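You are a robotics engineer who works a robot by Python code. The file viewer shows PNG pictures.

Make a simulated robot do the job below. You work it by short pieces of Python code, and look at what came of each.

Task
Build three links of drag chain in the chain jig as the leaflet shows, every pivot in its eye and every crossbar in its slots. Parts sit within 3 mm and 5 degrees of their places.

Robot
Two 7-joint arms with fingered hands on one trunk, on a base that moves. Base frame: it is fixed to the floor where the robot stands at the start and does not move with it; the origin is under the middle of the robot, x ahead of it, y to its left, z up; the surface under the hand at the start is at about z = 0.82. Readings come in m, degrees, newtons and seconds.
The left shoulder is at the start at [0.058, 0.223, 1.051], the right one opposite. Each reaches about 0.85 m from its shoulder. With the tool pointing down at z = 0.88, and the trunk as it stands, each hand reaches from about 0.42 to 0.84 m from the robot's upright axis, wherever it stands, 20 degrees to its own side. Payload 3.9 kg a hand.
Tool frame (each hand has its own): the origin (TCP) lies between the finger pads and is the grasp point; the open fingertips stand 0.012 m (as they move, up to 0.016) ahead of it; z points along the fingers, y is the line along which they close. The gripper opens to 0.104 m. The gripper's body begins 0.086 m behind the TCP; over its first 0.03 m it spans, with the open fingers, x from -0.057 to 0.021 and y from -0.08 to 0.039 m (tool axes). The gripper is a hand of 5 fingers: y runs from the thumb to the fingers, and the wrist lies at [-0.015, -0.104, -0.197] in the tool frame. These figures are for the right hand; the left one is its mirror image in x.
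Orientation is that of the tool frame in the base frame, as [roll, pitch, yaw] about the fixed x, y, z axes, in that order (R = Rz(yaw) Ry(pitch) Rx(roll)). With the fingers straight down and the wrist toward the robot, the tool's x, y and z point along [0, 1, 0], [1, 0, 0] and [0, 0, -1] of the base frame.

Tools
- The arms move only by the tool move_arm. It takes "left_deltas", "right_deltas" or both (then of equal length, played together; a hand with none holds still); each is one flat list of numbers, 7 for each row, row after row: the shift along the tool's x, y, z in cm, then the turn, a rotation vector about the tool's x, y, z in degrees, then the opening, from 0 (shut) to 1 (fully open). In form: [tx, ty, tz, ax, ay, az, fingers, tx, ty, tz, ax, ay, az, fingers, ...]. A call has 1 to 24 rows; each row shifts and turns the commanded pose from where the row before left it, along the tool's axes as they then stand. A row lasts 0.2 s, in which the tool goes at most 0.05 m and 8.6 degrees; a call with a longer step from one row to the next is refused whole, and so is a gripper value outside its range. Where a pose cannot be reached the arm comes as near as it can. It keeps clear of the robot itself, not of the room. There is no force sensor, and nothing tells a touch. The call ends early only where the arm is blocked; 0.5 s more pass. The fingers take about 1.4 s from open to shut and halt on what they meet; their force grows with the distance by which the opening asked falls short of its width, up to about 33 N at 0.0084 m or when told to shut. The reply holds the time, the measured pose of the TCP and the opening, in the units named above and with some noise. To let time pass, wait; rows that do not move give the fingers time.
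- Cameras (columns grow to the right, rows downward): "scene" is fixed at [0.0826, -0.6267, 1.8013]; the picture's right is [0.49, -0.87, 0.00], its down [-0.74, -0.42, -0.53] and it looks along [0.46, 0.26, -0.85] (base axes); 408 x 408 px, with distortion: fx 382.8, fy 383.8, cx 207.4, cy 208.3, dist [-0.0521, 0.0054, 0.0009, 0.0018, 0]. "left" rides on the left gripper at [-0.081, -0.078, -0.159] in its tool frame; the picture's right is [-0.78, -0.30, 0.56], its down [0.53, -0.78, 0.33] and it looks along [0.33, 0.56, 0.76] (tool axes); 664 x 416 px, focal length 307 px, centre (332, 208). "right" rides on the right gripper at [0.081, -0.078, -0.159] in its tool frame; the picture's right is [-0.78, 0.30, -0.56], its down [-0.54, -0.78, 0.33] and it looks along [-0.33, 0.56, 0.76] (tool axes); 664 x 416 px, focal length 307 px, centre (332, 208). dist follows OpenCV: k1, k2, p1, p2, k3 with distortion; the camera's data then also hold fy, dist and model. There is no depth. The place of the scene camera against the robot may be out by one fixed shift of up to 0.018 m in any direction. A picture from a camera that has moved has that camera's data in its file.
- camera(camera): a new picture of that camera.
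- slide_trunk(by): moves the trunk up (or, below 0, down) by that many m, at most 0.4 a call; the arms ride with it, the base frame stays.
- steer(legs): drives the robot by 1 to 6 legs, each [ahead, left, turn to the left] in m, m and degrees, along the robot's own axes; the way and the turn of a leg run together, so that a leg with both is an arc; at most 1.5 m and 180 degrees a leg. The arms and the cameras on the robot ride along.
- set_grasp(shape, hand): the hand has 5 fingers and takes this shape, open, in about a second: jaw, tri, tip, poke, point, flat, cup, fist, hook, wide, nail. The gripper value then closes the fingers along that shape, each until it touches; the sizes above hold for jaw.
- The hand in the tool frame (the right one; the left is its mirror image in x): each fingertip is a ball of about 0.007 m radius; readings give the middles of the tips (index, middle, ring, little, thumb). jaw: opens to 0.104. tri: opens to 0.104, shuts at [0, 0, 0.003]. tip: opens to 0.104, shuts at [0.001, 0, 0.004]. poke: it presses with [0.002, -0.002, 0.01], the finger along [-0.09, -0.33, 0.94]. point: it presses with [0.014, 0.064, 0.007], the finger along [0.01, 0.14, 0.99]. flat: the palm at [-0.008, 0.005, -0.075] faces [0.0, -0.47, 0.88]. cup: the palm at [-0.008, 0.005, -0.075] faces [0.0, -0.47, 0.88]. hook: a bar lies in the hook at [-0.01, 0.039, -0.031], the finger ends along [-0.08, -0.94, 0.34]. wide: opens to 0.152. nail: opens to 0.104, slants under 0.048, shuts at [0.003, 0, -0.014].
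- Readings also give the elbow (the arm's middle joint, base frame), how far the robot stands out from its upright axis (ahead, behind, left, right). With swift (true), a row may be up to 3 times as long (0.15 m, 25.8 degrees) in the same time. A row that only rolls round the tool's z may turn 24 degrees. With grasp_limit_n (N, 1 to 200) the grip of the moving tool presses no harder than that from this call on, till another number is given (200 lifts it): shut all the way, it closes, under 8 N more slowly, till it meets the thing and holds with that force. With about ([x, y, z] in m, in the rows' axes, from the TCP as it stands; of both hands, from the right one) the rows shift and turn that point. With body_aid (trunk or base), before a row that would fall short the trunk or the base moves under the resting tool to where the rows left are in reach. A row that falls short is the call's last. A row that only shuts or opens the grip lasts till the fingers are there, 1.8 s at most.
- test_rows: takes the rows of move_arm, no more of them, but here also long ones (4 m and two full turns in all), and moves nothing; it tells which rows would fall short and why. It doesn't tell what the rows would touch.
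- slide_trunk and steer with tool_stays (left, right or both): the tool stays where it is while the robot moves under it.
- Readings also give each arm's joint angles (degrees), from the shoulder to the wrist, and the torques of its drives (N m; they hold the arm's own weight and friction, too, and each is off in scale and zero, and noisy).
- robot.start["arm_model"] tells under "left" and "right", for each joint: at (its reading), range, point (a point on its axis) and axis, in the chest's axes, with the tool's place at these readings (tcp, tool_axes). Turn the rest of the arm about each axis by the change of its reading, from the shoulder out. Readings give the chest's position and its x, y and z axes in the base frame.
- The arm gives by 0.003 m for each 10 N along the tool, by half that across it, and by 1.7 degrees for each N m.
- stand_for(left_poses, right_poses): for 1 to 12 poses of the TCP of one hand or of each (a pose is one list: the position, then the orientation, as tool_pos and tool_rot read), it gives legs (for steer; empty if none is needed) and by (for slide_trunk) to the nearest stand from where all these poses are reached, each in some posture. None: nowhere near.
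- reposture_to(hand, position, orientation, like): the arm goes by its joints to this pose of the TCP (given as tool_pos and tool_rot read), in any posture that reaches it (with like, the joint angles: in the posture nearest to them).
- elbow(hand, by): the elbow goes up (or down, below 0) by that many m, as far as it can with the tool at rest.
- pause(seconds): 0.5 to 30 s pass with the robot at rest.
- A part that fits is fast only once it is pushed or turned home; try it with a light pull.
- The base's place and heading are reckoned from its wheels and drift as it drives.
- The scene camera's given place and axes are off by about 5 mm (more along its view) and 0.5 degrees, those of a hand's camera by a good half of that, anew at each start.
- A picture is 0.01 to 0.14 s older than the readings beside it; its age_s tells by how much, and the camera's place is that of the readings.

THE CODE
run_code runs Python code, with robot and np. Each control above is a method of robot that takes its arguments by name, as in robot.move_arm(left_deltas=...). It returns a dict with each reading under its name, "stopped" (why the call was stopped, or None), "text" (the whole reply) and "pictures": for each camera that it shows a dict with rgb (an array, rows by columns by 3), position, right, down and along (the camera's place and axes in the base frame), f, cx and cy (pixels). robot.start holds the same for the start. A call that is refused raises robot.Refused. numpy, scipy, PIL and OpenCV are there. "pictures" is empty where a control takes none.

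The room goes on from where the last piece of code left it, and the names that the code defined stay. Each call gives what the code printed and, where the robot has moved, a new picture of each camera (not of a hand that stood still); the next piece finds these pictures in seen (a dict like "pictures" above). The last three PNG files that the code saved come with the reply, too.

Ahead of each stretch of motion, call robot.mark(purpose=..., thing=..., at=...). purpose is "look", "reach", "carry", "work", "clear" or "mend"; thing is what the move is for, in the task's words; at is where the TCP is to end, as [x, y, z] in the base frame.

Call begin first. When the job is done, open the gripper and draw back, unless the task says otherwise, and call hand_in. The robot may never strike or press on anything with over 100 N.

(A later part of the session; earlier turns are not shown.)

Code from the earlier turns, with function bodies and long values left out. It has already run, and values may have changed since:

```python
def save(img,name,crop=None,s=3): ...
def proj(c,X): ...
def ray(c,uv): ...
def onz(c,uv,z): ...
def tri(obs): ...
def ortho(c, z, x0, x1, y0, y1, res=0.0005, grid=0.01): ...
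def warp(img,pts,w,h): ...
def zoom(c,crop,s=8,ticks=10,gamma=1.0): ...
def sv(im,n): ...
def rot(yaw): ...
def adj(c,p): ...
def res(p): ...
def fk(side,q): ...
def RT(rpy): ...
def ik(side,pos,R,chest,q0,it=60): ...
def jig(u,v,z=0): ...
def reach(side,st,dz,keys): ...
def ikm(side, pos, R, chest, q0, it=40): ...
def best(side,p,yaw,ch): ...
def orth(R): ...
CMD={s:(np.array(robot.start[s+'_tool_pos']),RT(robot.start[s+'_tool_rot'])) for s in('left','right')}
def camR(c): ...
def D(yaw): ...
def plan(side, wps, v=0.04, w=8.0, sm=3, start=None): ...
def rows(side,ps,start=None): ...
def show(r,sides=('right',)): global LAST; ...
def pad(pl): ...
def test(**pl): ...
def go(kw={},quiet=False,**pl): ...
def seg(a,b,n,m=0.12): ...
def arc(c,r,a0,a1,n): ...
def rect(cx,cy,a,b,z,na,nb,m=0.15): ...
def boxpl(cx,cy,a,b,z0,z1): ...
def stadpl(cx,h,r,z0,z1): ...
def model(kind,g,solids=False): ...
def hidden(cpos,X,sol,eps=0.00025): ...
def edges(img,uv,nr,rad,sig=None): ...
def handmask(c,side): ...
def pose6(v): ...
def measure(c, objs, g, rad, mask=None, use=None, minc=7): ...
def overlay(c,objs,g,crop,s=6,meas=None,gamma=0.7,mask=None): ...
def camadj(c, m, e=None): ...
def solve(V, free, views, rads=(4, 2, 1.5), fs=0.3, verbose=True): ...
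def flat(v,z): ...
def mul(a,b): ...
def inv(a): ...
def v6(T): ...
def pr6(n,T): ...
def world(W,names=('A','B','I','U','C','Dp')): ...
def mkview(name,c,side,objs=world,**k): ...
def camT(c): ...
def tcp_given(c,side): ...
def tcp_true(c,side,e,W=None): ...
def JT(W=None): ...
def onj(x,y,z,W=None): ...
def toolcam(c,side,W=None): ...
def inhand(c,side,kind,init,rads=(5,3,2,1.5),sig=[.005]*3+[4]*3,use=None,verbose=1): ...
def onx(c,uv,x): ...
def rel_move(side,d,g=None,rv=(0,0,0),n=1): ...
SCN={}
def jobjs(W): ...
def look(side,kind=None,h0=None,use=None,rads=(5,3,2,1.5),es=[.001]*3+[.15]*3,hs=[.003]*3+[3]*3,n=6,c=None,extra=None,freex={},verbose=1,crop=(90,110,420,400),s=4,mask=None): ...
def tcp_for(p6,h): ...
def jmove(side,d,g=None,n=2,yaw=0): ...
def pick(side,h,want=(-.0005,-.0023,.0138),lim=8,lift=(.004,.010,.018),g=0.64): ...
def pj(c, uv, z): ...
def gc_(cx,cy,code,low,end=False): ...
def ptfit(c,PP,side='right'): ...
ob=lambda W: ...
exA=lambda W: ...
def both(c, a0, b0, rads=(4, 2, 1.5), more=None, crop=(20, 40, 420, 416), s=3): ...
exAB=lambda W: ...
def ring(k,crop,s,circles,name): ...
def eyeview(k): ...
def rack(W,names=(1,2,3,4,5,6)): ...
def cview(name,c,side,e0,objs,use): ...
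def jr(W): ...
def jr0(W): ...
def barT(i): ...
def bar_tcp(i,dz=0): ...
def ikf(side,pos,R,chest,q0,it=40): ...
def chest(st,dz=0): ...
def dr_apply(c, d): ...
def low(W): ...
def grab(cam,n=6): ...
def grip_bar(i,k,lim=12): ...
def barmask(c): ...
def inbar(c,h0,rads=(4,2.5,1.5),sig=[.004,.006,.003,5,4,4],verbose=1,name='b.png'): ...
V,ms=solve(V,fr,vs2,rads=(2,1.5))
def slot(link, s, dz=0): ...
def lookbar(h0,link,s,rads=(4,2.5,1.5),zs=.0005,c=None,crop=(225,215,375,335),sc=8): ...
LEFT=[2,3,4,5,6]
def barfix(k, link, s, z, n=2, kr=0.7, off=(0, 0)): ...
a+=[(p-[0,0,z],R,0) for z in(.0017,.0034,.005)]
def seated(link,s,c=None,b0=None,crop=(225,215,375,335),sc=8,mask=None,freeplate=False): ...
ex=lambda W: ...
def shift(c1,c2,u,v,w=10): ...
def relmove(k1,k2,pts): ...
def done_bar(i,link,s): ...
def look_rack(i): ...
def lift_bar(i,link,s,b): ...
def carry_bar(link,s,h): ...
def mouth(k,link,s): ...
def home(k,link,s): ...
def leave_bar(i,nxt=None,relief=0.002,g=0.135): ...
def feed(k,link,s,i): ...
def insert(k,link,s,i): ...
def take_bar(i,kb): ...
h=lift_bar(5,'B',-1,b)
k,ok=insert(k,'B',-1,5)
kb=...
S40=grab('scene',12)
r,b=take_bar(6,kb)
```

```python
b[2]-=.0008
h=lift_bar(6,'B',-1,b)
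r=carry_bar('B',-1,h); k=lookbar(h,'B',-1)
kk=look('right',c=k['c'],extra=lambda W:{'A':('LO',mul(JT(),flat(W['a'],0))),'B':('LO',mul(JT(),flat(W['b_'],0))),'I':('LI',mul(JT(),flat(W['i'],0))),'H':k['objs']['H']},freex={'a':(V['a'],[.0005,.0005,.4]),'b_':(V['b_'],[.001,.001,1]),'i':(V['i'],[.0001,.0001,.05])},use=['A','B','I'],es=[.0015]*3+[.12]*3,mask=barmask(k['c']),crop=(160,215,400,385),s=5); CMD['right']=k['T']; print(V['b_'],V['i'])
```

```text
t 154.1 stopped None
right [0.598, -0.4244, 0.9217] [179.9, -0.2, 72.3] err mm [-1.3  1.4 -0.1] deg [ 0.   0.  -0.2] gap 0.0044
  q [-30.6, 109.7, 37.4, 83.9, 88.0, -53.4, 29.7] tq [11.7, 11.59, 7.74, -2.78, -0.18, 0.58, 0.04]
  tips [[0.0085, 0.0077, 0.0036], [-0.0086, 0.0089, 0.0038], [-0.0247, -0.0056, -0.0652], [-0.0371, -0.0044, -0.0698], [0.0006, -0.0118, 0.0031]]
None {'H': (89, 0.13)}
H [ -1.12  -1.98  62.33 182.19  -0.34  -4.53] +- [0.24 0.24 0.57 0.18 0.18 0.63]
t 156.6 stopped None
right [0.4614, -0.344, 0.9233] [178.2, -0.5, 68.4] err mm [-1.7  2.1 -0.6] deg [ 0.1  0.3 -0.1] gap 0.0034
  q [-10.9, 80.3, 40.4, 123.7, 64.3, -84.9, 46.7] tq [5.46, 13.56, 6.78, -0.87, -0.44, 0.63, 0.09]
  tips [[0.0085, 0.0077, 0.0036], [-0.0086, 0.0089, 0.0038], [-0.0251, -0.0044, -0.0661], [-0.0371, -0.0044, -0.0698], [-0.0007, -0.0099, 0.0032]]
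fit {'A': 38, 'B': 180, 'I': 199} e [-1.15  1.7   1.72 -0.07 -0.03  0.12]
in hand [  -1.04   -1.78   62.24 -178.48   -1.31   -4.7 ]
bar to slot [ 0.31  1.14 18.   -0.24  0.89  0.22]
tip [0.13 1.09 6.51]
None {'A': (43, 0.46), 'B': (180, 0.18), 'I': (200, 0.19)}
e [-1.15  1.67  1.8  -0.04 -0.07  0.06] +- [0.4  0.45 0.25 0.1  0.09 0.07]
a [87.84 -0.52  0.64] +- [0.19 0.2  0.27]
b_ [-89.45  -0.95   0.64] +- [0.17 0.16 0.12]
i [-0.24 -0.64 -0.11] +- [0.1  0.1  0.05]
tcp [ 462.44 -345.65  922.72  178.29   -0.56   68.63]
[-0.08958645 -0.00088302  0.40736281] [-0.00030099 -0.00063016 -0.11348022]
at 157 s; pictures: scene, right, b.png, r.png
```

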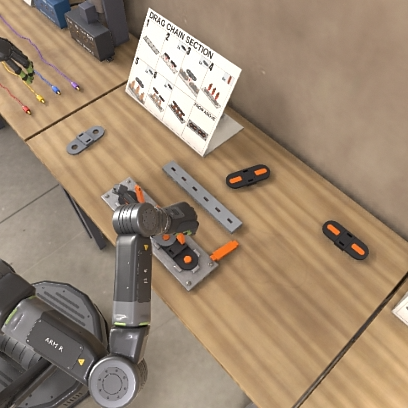

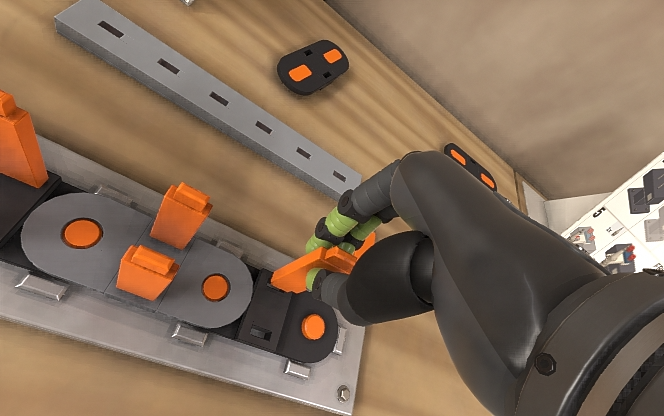

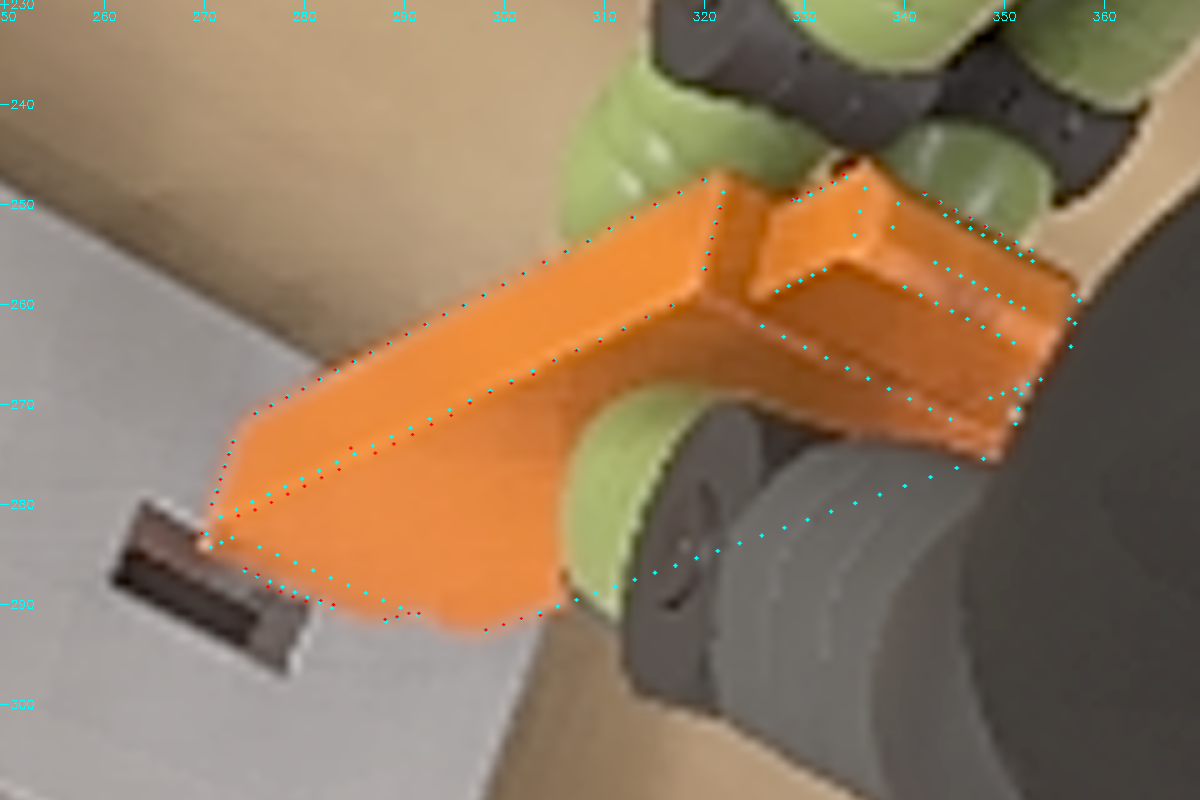

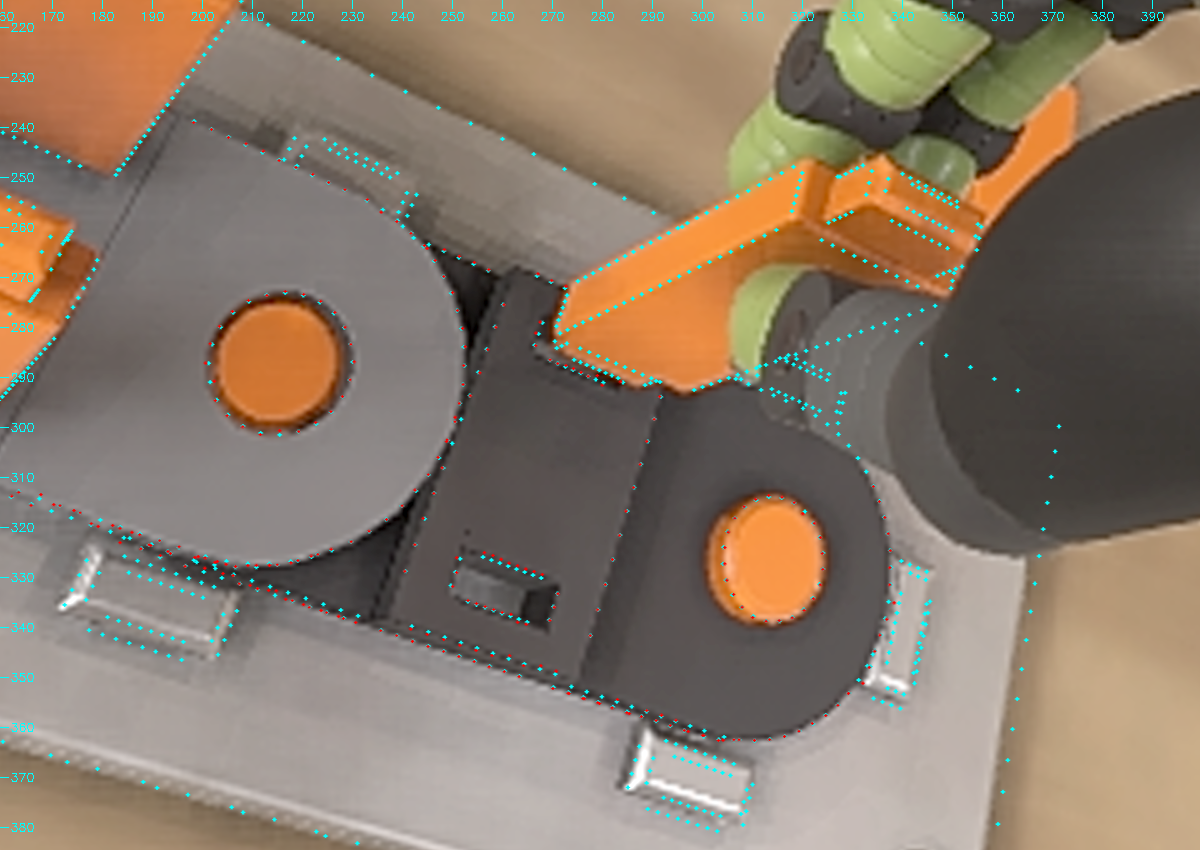

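```python
AIM=np.array([-.0002,-.0003])
r=go(right=barfix(k,'B',-1,.0022,off=AIM+0.2*(k['tip'][:2]-AIM))); k=lookbar(k['H'],'B',-1)
def feed2(k,link,s,z1):
    z0=k['tip'][2]-.001; a=barfix(k,link,s,z0,n=1,kr=0.3,off=AIM+0.35*(k['tip'][:2]-AIM)); p,R=a[-1][:2]
    a+=[(p-[0,0,(z0-z1)*f],R,0) for f in(1/3,2/3,1)]
    r=go(right=a); k2=lookbar(k['H'],link,s); print('hand went down',round(1000*(k['T'][0][2]-k2['T'][0][2]),2),'of',round(1000*(k['tip'][2]-z1),2)); return k2
if abs(k['tip'][:2]-AIM).max()<.001 and k['tip'][2]>.001:
    robot.mark(purpose='work',thing='crossbar 6',at=onj(-.09,-.019,.077).tolist())
    k=feed2(k,'B',-1,-.005)
```

```text
t 157.3 stopped None
right [0.4622, -0.3466, 0.9203] [178.4, -1.3, 68.5] err mm [-1.   0.5  1.8] deg [ 0.1 -0.1  0.1] gap 0.0034
  q [-10.9, 79.6, 40.2, 123.0, 64.4, -84.2, 46.1] tq [5.42, 13.8, 6.63, -0.61, -0.58, 0.61, 0.11]
  tips [[0.0085, 0.0077, 0.0036], [-0.0086, 0.0089, 0.0038], [-0.0251, -0.0044, -0.0661], [-0.0371, -0.0044, -0.0698], [0.001, -0.0098, 0.0031]]
fit {'A': 35, 'B': 179, 'I': 201} e [-1.58  2.3   0.65 -0.09 -0.04  0.08]
in hand [  -0.77   -1.72   62.17 -178.63   -1.53   -3.83]
bar to slot [-0.32 -0.88 14.35 -0.3   0.37 -0.63]
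tip [-0.4  -0.94  2.86]
t 158.5 stopped None
right [0.4607, -0.3456, 0.9129] [178.4, -1.2, 68.3] err mm [-2.7  2.2  1.7] deg [-0.2 -0.  -0.5] gap 0.0034
  q [-11.4, 78.7, 39.7, 123.6, 63.3, -83.8, 46.2] tq [5.23, 12.51, 6.93, 0.04, -0.49, 0.44, 0.04]
  tips [[0.0085, 0.0077, 0.0036], [-0.0086, 0.0099, 0.0029], [-0.0251, -0.0044, -0.0661], [-0.0371, -0.0044, -0.0698], [0.001, -0.0098, 0.0031]]
fit {'A': 35, 'B': 171, 'I': 199} e [-1.17  1.16  0.88 -0.09 -0.04  0.16]
in hand [  -1.33   -0.65   62.11 -179.72   -2.05   -3.45]
bar to slot [-0.63 -0.55  7.33 -1.48  0.93 -1.04]
tip [-0.82 -0.84 -4.16]
hand went down 7.11 of 7.86
at 158 s; pictures: scene, right, r.png
```

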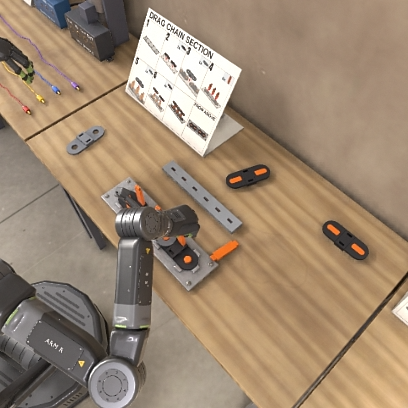

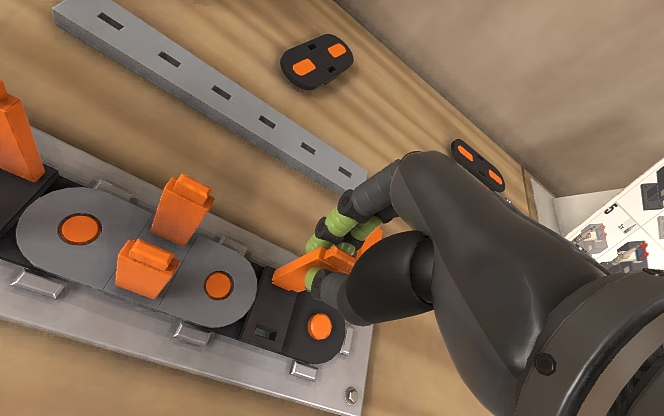

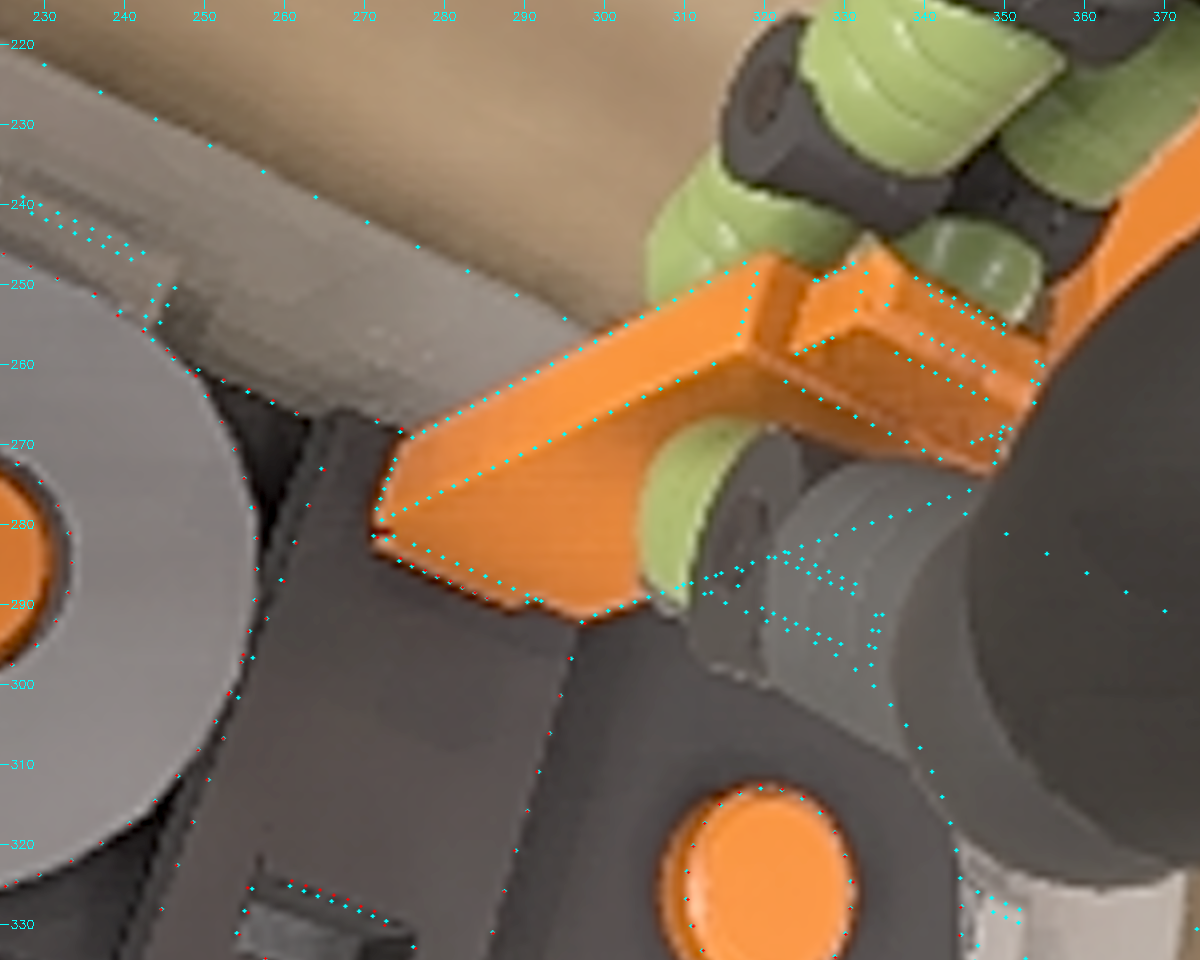

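```python
import inspect
print(AIM, k['tip'], CMD['right'][0])
r=go(right=jmove('right',[0.0002,0.0002,-.0035],n=3))
print(r.get('right_torques') if 'right_torques' in r else [ (kk,v) for kk,v in r.items() if 'torq' in kk])
k2=lookbar(k['H'],'B',-1); print('hand went down',round(1000*(k['T'][0][2]-k2['T'][0][2]),2))
```

```text
[-0.0002 -0.0003] [-0.00082454 -0.00084274 -0.0041581 ] [ 0.4624427  -0.34708893  0.91196176]
t 159.3 stopped None
right [0.461, -0.3471, 0.91] [178.4, -1.3, 68.3] err mm [-1.3 -0.3  1.5] deg [ 0.1  0.  -0.3] gap 0.0034
  q [-11.6, 78.3, 39.4, 123.6, 62.9, -83.4, 46.1] tq [5.35, 12.8, 7.25, 0.02, -0.54, 0.41, 0.02]
  tips [[0.0085, 0.0077, 0.0036], [-0.0086, 0.0099, 0.0029], [-0.0251, -0.0044, -0.0661], [-0.0371, -0.0044, -0.0698], [0.001, -0.0098, 0.0031]]
[('left_joint torques', [16.26, -1.83, 4.08, 0.18, 0.17, 0.93, -0.04]), ('right_joint torques', [5.35, 12.8, 7.25, 0.02, -0.54, 0.41, 0.02])]
fit {'A': 33, 'B': 172, 'I': 198} e [-2.14  0.5   1.   -0.04 -0.09  0.11]
in hand [  -1.38   -0.18   62.04 -179.98   -2.05   -4.02]
bar to slot [-1.28 -1.48  3.85 -1.66  0.92 -0.46]
tip [-1.46 -1.81 -7.64]
hand went down 3.56
at 159 s; pictures: scene, right, r.png
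```

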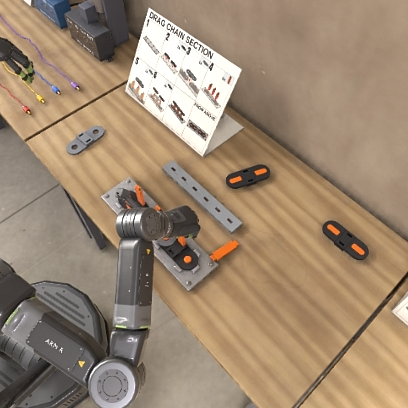

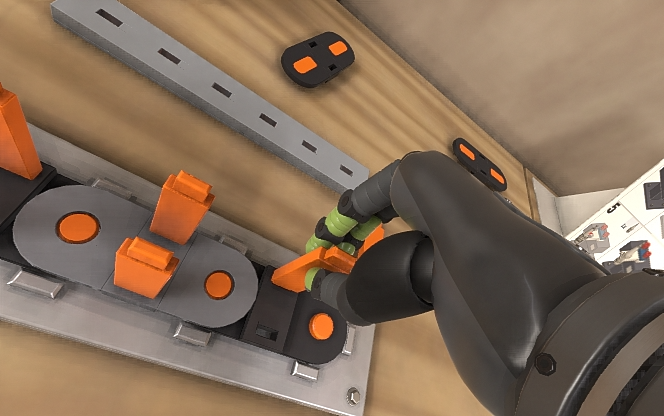

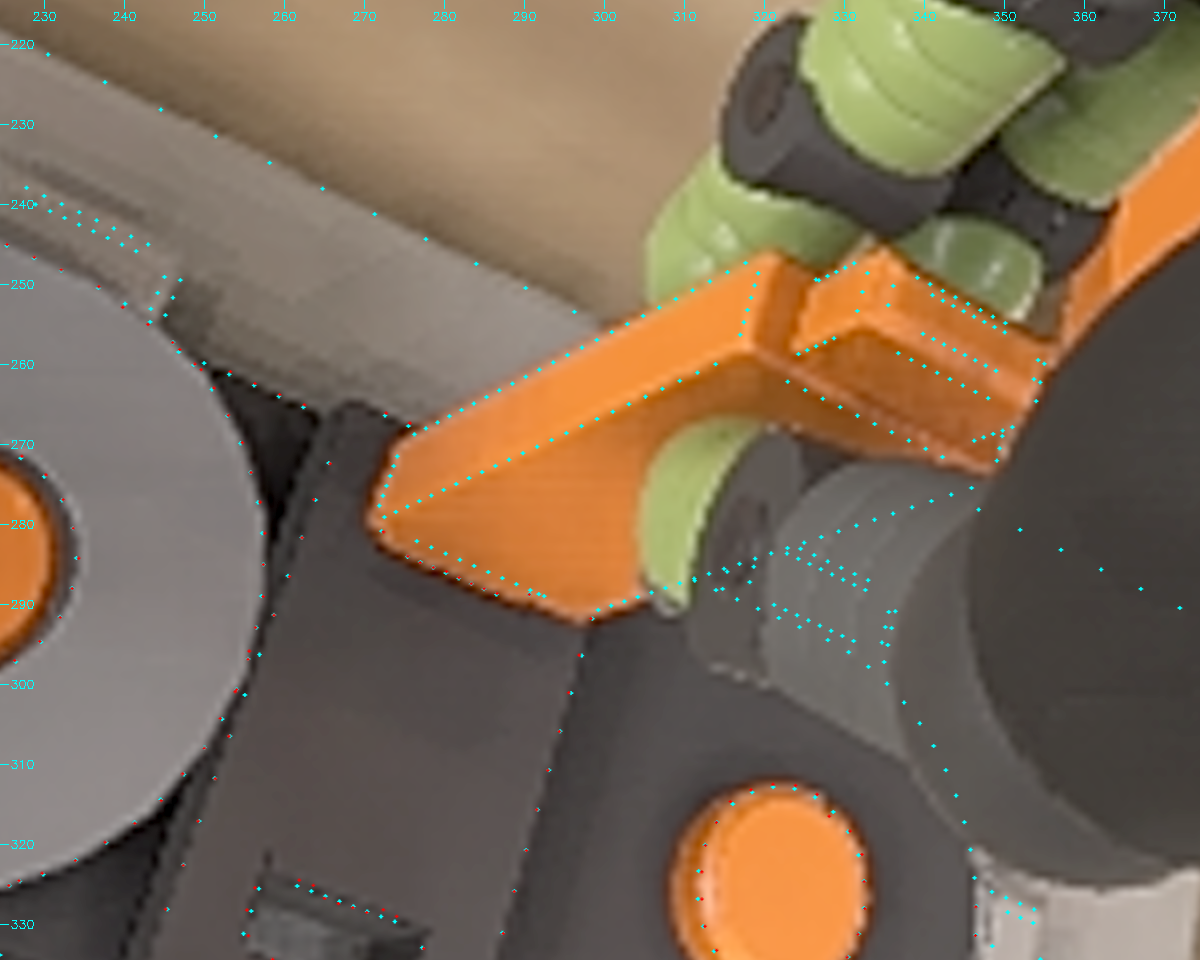

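```python
from PIL import Image
a,_=zoom(k['c'],(240,225,370,345),6,0.7); b,_=zoom(k2['c'],(240,225,370,345),6,0.7)
a=np.array(a);b=np.array(b)
Image.fromarray(np.hstack([a,b])).save('cmp.png')
ga=a.mean(2);gb=b.mean(2)
Image.fromarray(np.dstack([ga,gb,gb]).astype('uint8')).save('cmp2.png')
pr6('T1',k['T']);pr6('T2',k2['T'])
```

```text
Traceback (most recent call last):
  File "code83", line 2, in <module>
    a,_=zoom(k['c'],(240,225,370,345),6,0.7); b,_=zoom(k2['c'],(240,225,370,345),6,0.7)
        ~~~~^^^^^^^^^^^^^^^^^^^^^^^^^^^^^^^^
  File "code4", line 9, in zoom
    for u in range(-(-x0//ticks)*ticks,x1,ticks):
             ~~~~~^^^^^^^^^^^^^^^^^^^^^^^^^^^^^^
TypeError: 'float' object cannot be interpreted as an integer
at 159 s; pictures: none, as the robot has not moved
```

```python
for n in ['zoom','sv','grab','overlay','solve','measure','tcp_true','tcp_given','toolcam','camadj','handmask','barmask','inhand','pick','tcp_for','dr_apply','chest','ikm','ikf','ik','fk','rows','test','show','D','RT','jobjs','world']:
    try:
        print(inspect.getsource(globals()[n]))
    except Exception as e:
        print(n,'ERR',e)
a,_=zoom(k['c'],(240,225,370,345),6,gamma=0.7); b,_=zoom(k2['c'],(240,225,370,345),6,gamma=0.7)
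a=np.array(a);b=np.array(b)
Image.fromarray(np.hstack([a,b])).save('cmp.png')
ga=a.mean(2);gb=b.mean(2)
Image.fromarray(np.dstack([ga,gb,gb]).astype('uint8')).save('cmp2.png')
pr6('T1',k['T']);pr6('T2',k2['T'])
```

```text
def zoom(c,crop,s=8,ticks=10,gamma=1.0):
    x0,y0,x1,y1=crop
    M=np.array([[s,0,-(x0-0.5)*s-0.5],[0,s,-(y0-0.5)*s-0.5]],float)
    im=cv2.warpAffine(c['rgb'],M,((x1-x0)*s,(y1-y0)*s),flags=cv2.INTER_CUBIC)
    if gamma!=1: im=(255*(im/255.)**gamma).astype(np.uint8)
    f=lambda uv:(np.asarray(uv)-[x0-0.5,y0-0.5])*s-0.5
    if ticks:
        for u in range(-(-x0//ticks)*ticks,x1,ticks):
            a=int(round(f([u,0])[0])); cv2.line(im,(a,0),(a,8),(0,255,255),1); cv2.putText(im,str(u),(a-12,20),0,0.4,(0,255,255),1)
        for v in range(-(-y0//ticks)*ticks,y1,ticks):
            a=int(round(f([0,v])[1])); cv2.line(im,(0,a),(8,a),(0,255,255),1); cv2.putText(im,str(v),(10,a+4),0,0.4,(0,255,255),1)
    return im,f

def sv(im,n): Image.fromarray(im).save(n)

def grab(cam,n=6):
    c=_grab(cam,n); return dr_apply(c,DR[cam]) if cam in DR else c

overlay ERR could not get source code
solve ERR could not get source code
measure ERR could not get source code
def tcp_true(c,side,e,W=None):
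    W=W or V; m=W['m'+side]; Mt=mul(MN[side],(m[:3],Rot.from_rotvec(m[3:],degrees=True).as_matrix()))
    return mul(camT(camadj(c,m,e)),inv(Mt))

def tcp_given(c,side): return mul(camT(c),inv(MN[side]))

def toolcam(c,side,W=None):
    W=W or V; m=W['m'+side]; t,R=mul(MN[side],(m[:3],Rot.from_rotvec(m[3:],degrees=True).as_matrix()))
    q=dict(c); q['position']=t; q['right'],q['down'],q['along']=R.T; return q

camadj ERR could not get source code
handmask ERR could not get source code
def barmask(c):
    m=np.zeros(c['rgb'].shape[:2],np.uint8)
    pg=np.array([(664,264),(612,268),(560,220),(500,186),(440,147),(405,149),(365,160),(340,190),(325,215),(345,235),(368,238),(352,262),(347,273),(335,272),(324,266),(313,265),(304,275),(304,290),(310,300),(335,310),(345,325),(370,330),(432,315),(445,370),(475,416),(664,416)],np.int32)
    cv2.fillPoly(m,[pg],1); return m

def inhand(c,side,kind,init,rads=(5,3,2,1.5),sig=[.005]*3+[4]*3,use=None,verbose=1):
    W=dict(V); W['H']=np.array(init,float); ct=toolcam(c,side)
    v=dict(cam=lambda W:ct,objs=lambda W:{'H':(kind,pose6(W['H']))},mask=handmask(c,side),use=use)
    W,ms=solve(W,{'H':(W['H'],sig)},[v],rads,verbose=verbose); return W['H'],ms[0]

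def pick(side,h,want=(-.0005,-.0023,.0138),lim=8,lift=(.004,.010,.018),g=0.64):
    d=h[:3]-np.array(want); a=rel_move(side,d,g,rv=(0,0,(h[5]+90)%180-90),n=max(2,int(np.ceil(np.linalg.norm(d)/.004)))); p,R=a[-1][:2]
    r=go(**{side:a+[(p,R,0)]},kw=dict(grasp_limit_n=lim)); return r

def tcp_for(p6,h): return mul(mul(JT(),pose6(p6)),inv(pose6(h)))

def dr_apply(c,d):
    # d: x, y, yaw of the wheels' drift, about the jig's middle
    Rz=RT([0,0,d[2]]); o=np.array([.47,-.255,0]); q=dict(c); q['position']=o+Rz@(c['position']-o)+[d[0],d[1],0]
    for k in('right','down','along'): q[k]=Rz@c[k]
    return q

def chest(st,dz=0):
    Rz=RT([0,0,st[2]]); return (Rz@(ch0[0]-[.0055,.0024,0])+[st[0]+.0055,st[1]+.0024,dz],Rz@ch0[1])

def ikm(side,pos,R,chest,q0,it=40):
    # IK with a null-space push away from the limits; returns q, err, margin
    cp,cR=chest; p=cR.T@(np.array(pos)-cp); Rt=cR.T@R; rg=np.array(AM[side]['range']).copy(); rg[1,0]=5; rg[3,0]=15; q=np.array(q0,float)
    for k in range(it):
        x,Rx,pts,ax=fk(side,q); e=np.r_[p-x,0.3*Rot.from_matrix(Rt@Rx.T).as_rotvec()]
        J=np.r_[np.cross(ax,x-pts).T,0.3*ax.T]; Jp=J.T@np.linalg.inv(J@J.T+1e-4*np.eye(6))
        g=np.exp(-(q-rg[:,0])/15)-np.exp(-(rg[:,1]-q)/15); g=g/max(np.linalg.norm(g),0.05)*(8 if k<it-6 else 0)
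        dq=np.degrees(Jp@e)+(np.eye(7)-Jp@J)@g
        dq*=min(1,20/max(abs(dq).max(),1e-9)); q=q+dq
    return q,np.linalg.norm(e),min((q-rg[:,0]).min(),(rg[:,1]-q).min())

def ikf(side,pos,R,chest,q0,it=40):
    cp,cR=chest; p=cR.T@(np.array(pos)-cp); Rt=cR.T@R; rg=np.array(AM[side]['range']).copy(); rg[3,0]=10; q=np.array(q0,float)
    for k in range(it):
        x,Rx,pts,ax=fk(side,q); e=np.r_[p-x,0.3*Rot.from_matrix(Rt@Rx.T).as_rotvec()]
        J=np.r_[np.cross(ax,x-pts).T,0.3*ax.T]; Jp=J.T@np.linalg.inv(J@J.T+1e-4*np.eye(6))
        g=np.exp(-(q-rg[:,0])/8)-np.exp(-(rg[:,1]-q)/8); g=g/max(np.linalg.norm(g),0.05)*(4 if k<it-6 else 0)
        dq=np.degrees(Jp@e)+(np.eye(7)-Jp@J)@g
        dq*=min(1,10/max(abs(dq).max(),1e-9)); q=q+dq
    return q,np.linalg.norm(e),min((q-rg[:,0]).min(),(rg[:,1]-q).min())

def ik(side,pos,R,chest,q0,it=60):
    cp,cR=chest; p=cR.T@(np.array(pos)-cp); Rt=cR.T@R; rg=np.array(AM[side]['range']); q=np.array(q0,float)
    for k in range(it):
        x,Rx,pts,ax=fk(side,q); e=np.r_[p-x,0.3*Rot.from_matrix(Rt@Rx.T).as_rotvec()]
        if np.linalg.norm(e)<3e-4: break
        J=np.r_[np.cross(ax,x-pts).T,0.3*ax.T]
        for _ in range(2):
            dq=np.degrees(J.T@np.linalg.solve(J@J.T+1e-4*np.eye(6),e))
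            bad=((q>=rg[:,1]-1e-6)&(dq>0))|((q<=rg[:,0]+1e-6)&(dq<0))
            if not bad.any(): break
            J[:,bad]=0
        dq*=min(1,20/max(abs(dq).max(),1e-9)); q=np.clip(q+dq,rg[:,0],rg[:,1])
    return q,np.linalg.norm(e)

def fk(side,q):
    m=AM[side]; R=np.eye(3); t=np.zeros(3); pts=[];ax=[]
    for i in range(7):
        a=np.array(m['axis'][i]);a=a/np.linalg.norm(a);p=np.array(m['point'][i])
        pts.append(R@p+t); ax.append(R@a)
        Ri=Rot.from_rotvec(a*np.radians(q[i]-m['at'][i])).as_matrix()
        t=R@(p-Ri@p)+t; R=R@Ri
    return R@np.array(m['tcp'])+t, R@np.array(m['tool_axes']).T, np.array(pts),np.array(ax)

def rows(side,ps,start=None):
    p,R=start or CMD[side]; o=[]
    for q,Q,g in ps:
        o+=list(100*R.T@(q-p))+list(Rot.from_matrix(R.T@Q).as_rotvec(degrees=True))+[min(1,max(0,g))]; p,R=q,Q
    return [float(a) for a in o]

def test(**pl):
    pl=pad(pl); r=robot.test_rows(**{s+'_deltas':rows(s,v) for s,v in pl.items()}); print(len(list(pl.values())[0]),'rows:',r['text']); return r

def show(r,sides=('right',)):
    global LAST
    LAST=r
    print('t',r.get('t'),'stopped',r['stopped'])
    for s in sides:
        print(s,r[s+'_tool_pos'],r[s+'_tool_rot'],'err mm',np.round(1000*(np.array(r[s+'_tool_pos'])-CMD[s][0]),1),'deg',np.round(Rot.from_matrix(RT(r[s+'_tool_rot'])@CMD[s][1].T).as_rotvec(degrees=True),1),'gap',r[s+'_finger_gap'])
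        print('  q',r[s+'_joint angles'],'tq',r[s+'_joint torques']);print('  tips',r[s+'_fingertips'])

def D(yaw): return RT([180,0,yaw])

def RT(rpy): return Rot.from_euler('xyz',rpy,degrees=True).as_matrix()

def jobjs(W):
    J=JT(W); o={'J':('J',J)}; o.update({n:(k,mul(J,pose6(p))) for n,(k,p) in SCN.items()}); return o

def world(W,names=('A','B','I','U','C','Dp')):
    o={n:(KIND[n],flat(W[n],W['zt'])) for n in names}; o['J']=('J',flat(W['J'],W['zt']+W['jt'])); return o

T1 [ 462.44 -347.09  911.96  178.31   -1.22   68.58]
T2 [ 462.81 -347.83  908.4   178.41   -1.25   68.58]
at 159 s; pictures: cmp.png, cmp2.png
```

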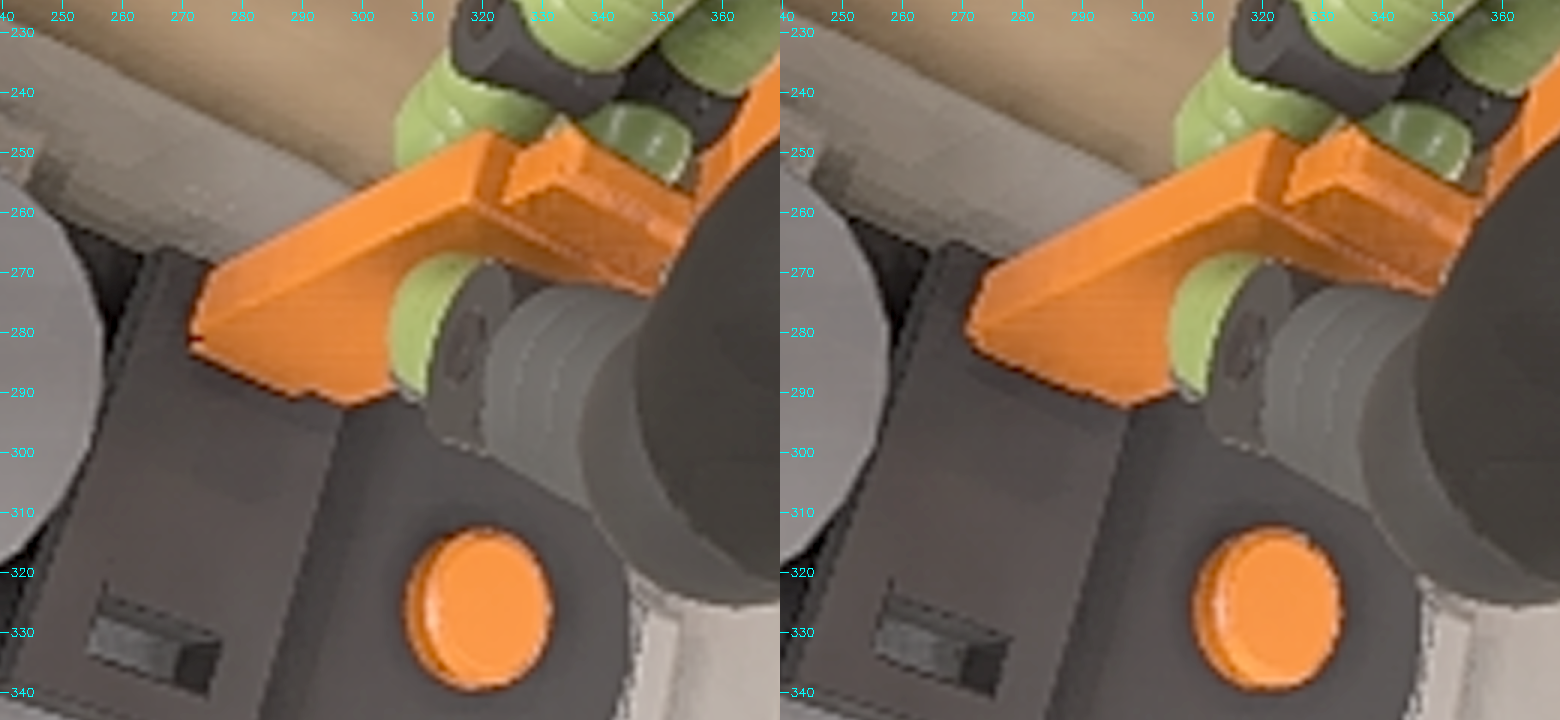

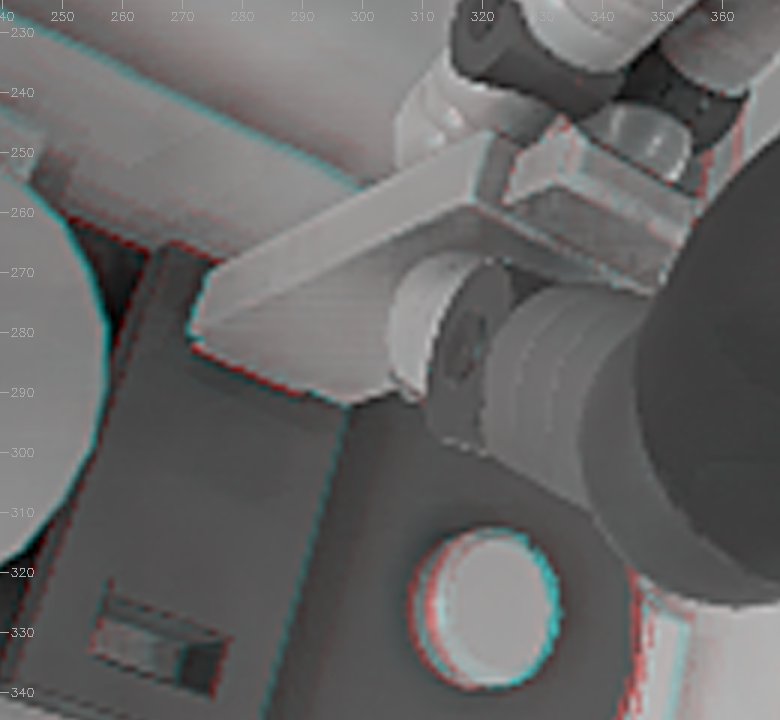

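```python
k=k2; p_before=CMD['right'][0].copy()
r=go(right=jmove('right',[0.0003,0.0003,-.0068],n=4))
cmd_pressed=CMD['right']
k3=seated('B',-1); print('hand went down',round(1000*(k['T'][0][2]-k3['T'][0][2]),2))
```

```text
t 160.3 stopped None
right [0.4616, -0.3475, 0.9046] [178.3, -1.3, 68.4] err mm [-1. -0.  3.] deg [ 0.  -0.1 -0.2] gap 0.0028
  q [-14.9, 78.6, 41.5, 123.8, 62.6, -82.1, 46.6] tq [4.96, 12.59, 6.07, -0.09, -0.44, 0.35, 0.13]
  tips [[0.0085, 0.0077, 0.0036], [-0.0091, 0.0098, 0.0045], [-0.0251, -0.0044, -0.0661], [-0.0371, -0.0044, -0.0698], [0.001, -0.0098, 0.0031]]
bar to slot [-0.08  0.05  0.28 -1.12  0.77 -0.53]
in hand [  -0.07   -2.16   59.2  -179.4    -1.9    -4.02]
tcp [ 463.13 -348.13  902.02  178.36   -1.25   68.5 ]
hand went down 6.38
at 160 s; pictures: scene, right, r.png
```

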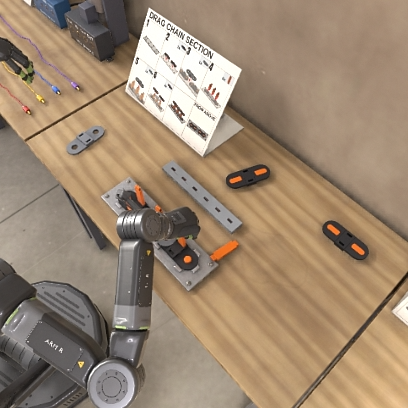

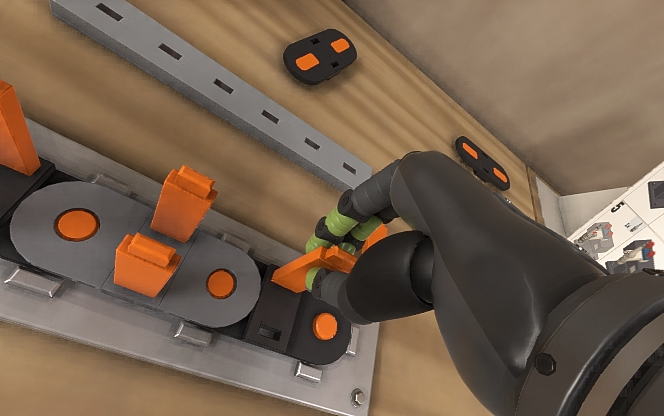

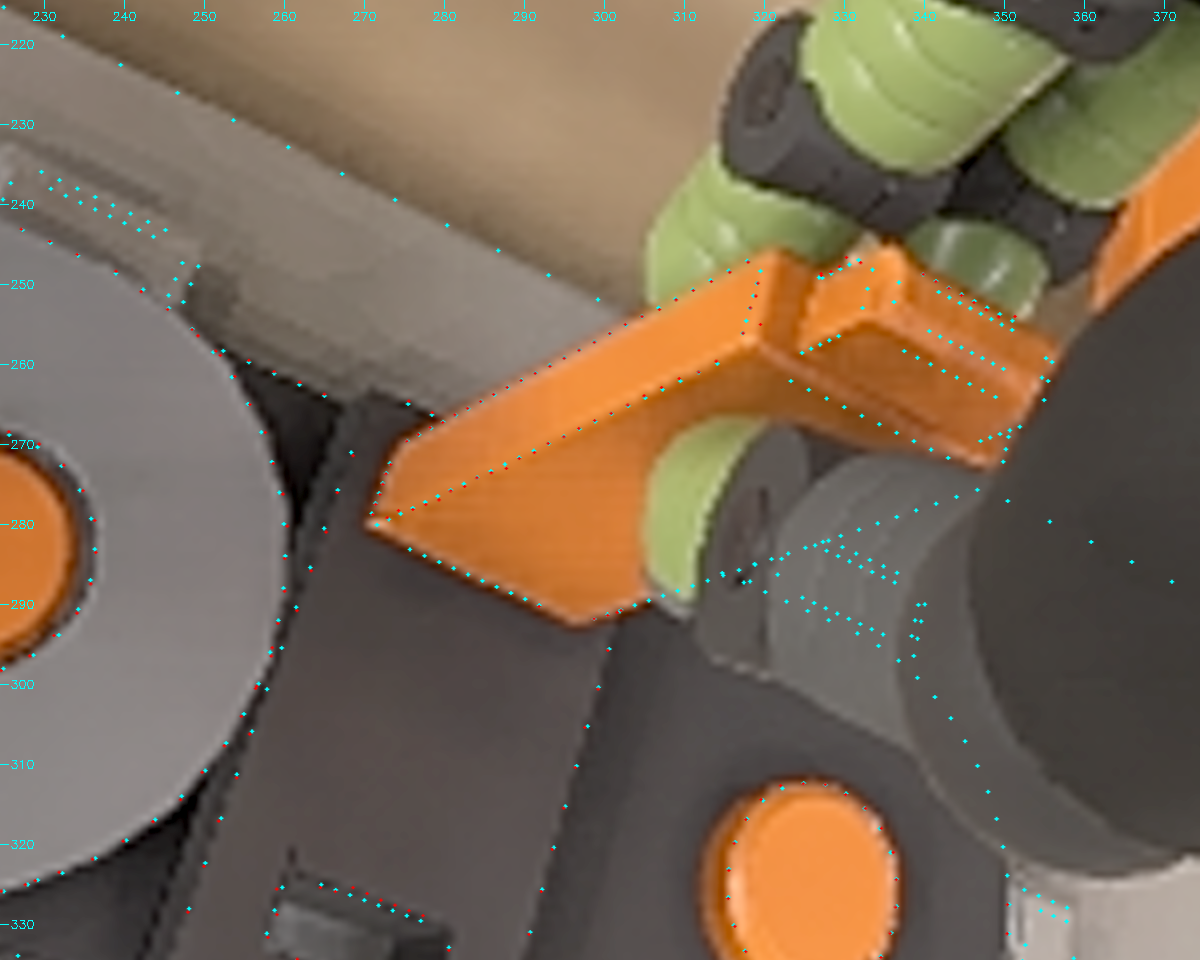

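```python
r=go(right=jmove('right',[0,0,-.002],n=2))
k4=seated('B',-1); print('hand went down',round(1000*(k3['T'][0][2]-k4['T'][0][2]),2))
a,_=zoom(k3['c'],(240,225,370,345),6,gamma=0.7); b,_=zoom(k4['c'],(240,225,370,345),6,gamma=0.7)
ga=a.mean(2);gb=b.mean(2)
Image.fromarray(np.dstack([ga,gb,gb]).astype('uint8')).save('cmp2.png')
```

```text
t 161.0 stopped None
right [0.4615, -0.3471, 0.9043] [178.2, -1.2, 68.3] err mm [-1.6  1.   4.3] deg [-0.1 -0.1 -0.2] gap 0.0028
  q [-14.9, 78.6, 41.4, 123.9, 62.4, -82.0, 46.7] tq [3.96, 11.18, 5.38, 0.11, -0.05, 0.02, 0.07]
  tips [[0.0085, 0.0077, 0.0036], [-0.0091, 0.0098, 0.0045], [-0.0251, -0.0044, -0.0661], [-0.0371, -0.0044, -0.0698], [-0.0002, -0.0103, 0.0023]]
bar to slot [ 0.04 -0.05 -0.02 -0.96  0.71 -0.63]
in hand [  -0.68   -1.83   59.74 -179.25   -1.9    -3.85]
tcp [ 463.13 -347.41  902.28  178.36   -1.3    68.58]
hand went down -0.25
at 161 s; pictures: scene, r.png, cmp2.png
```

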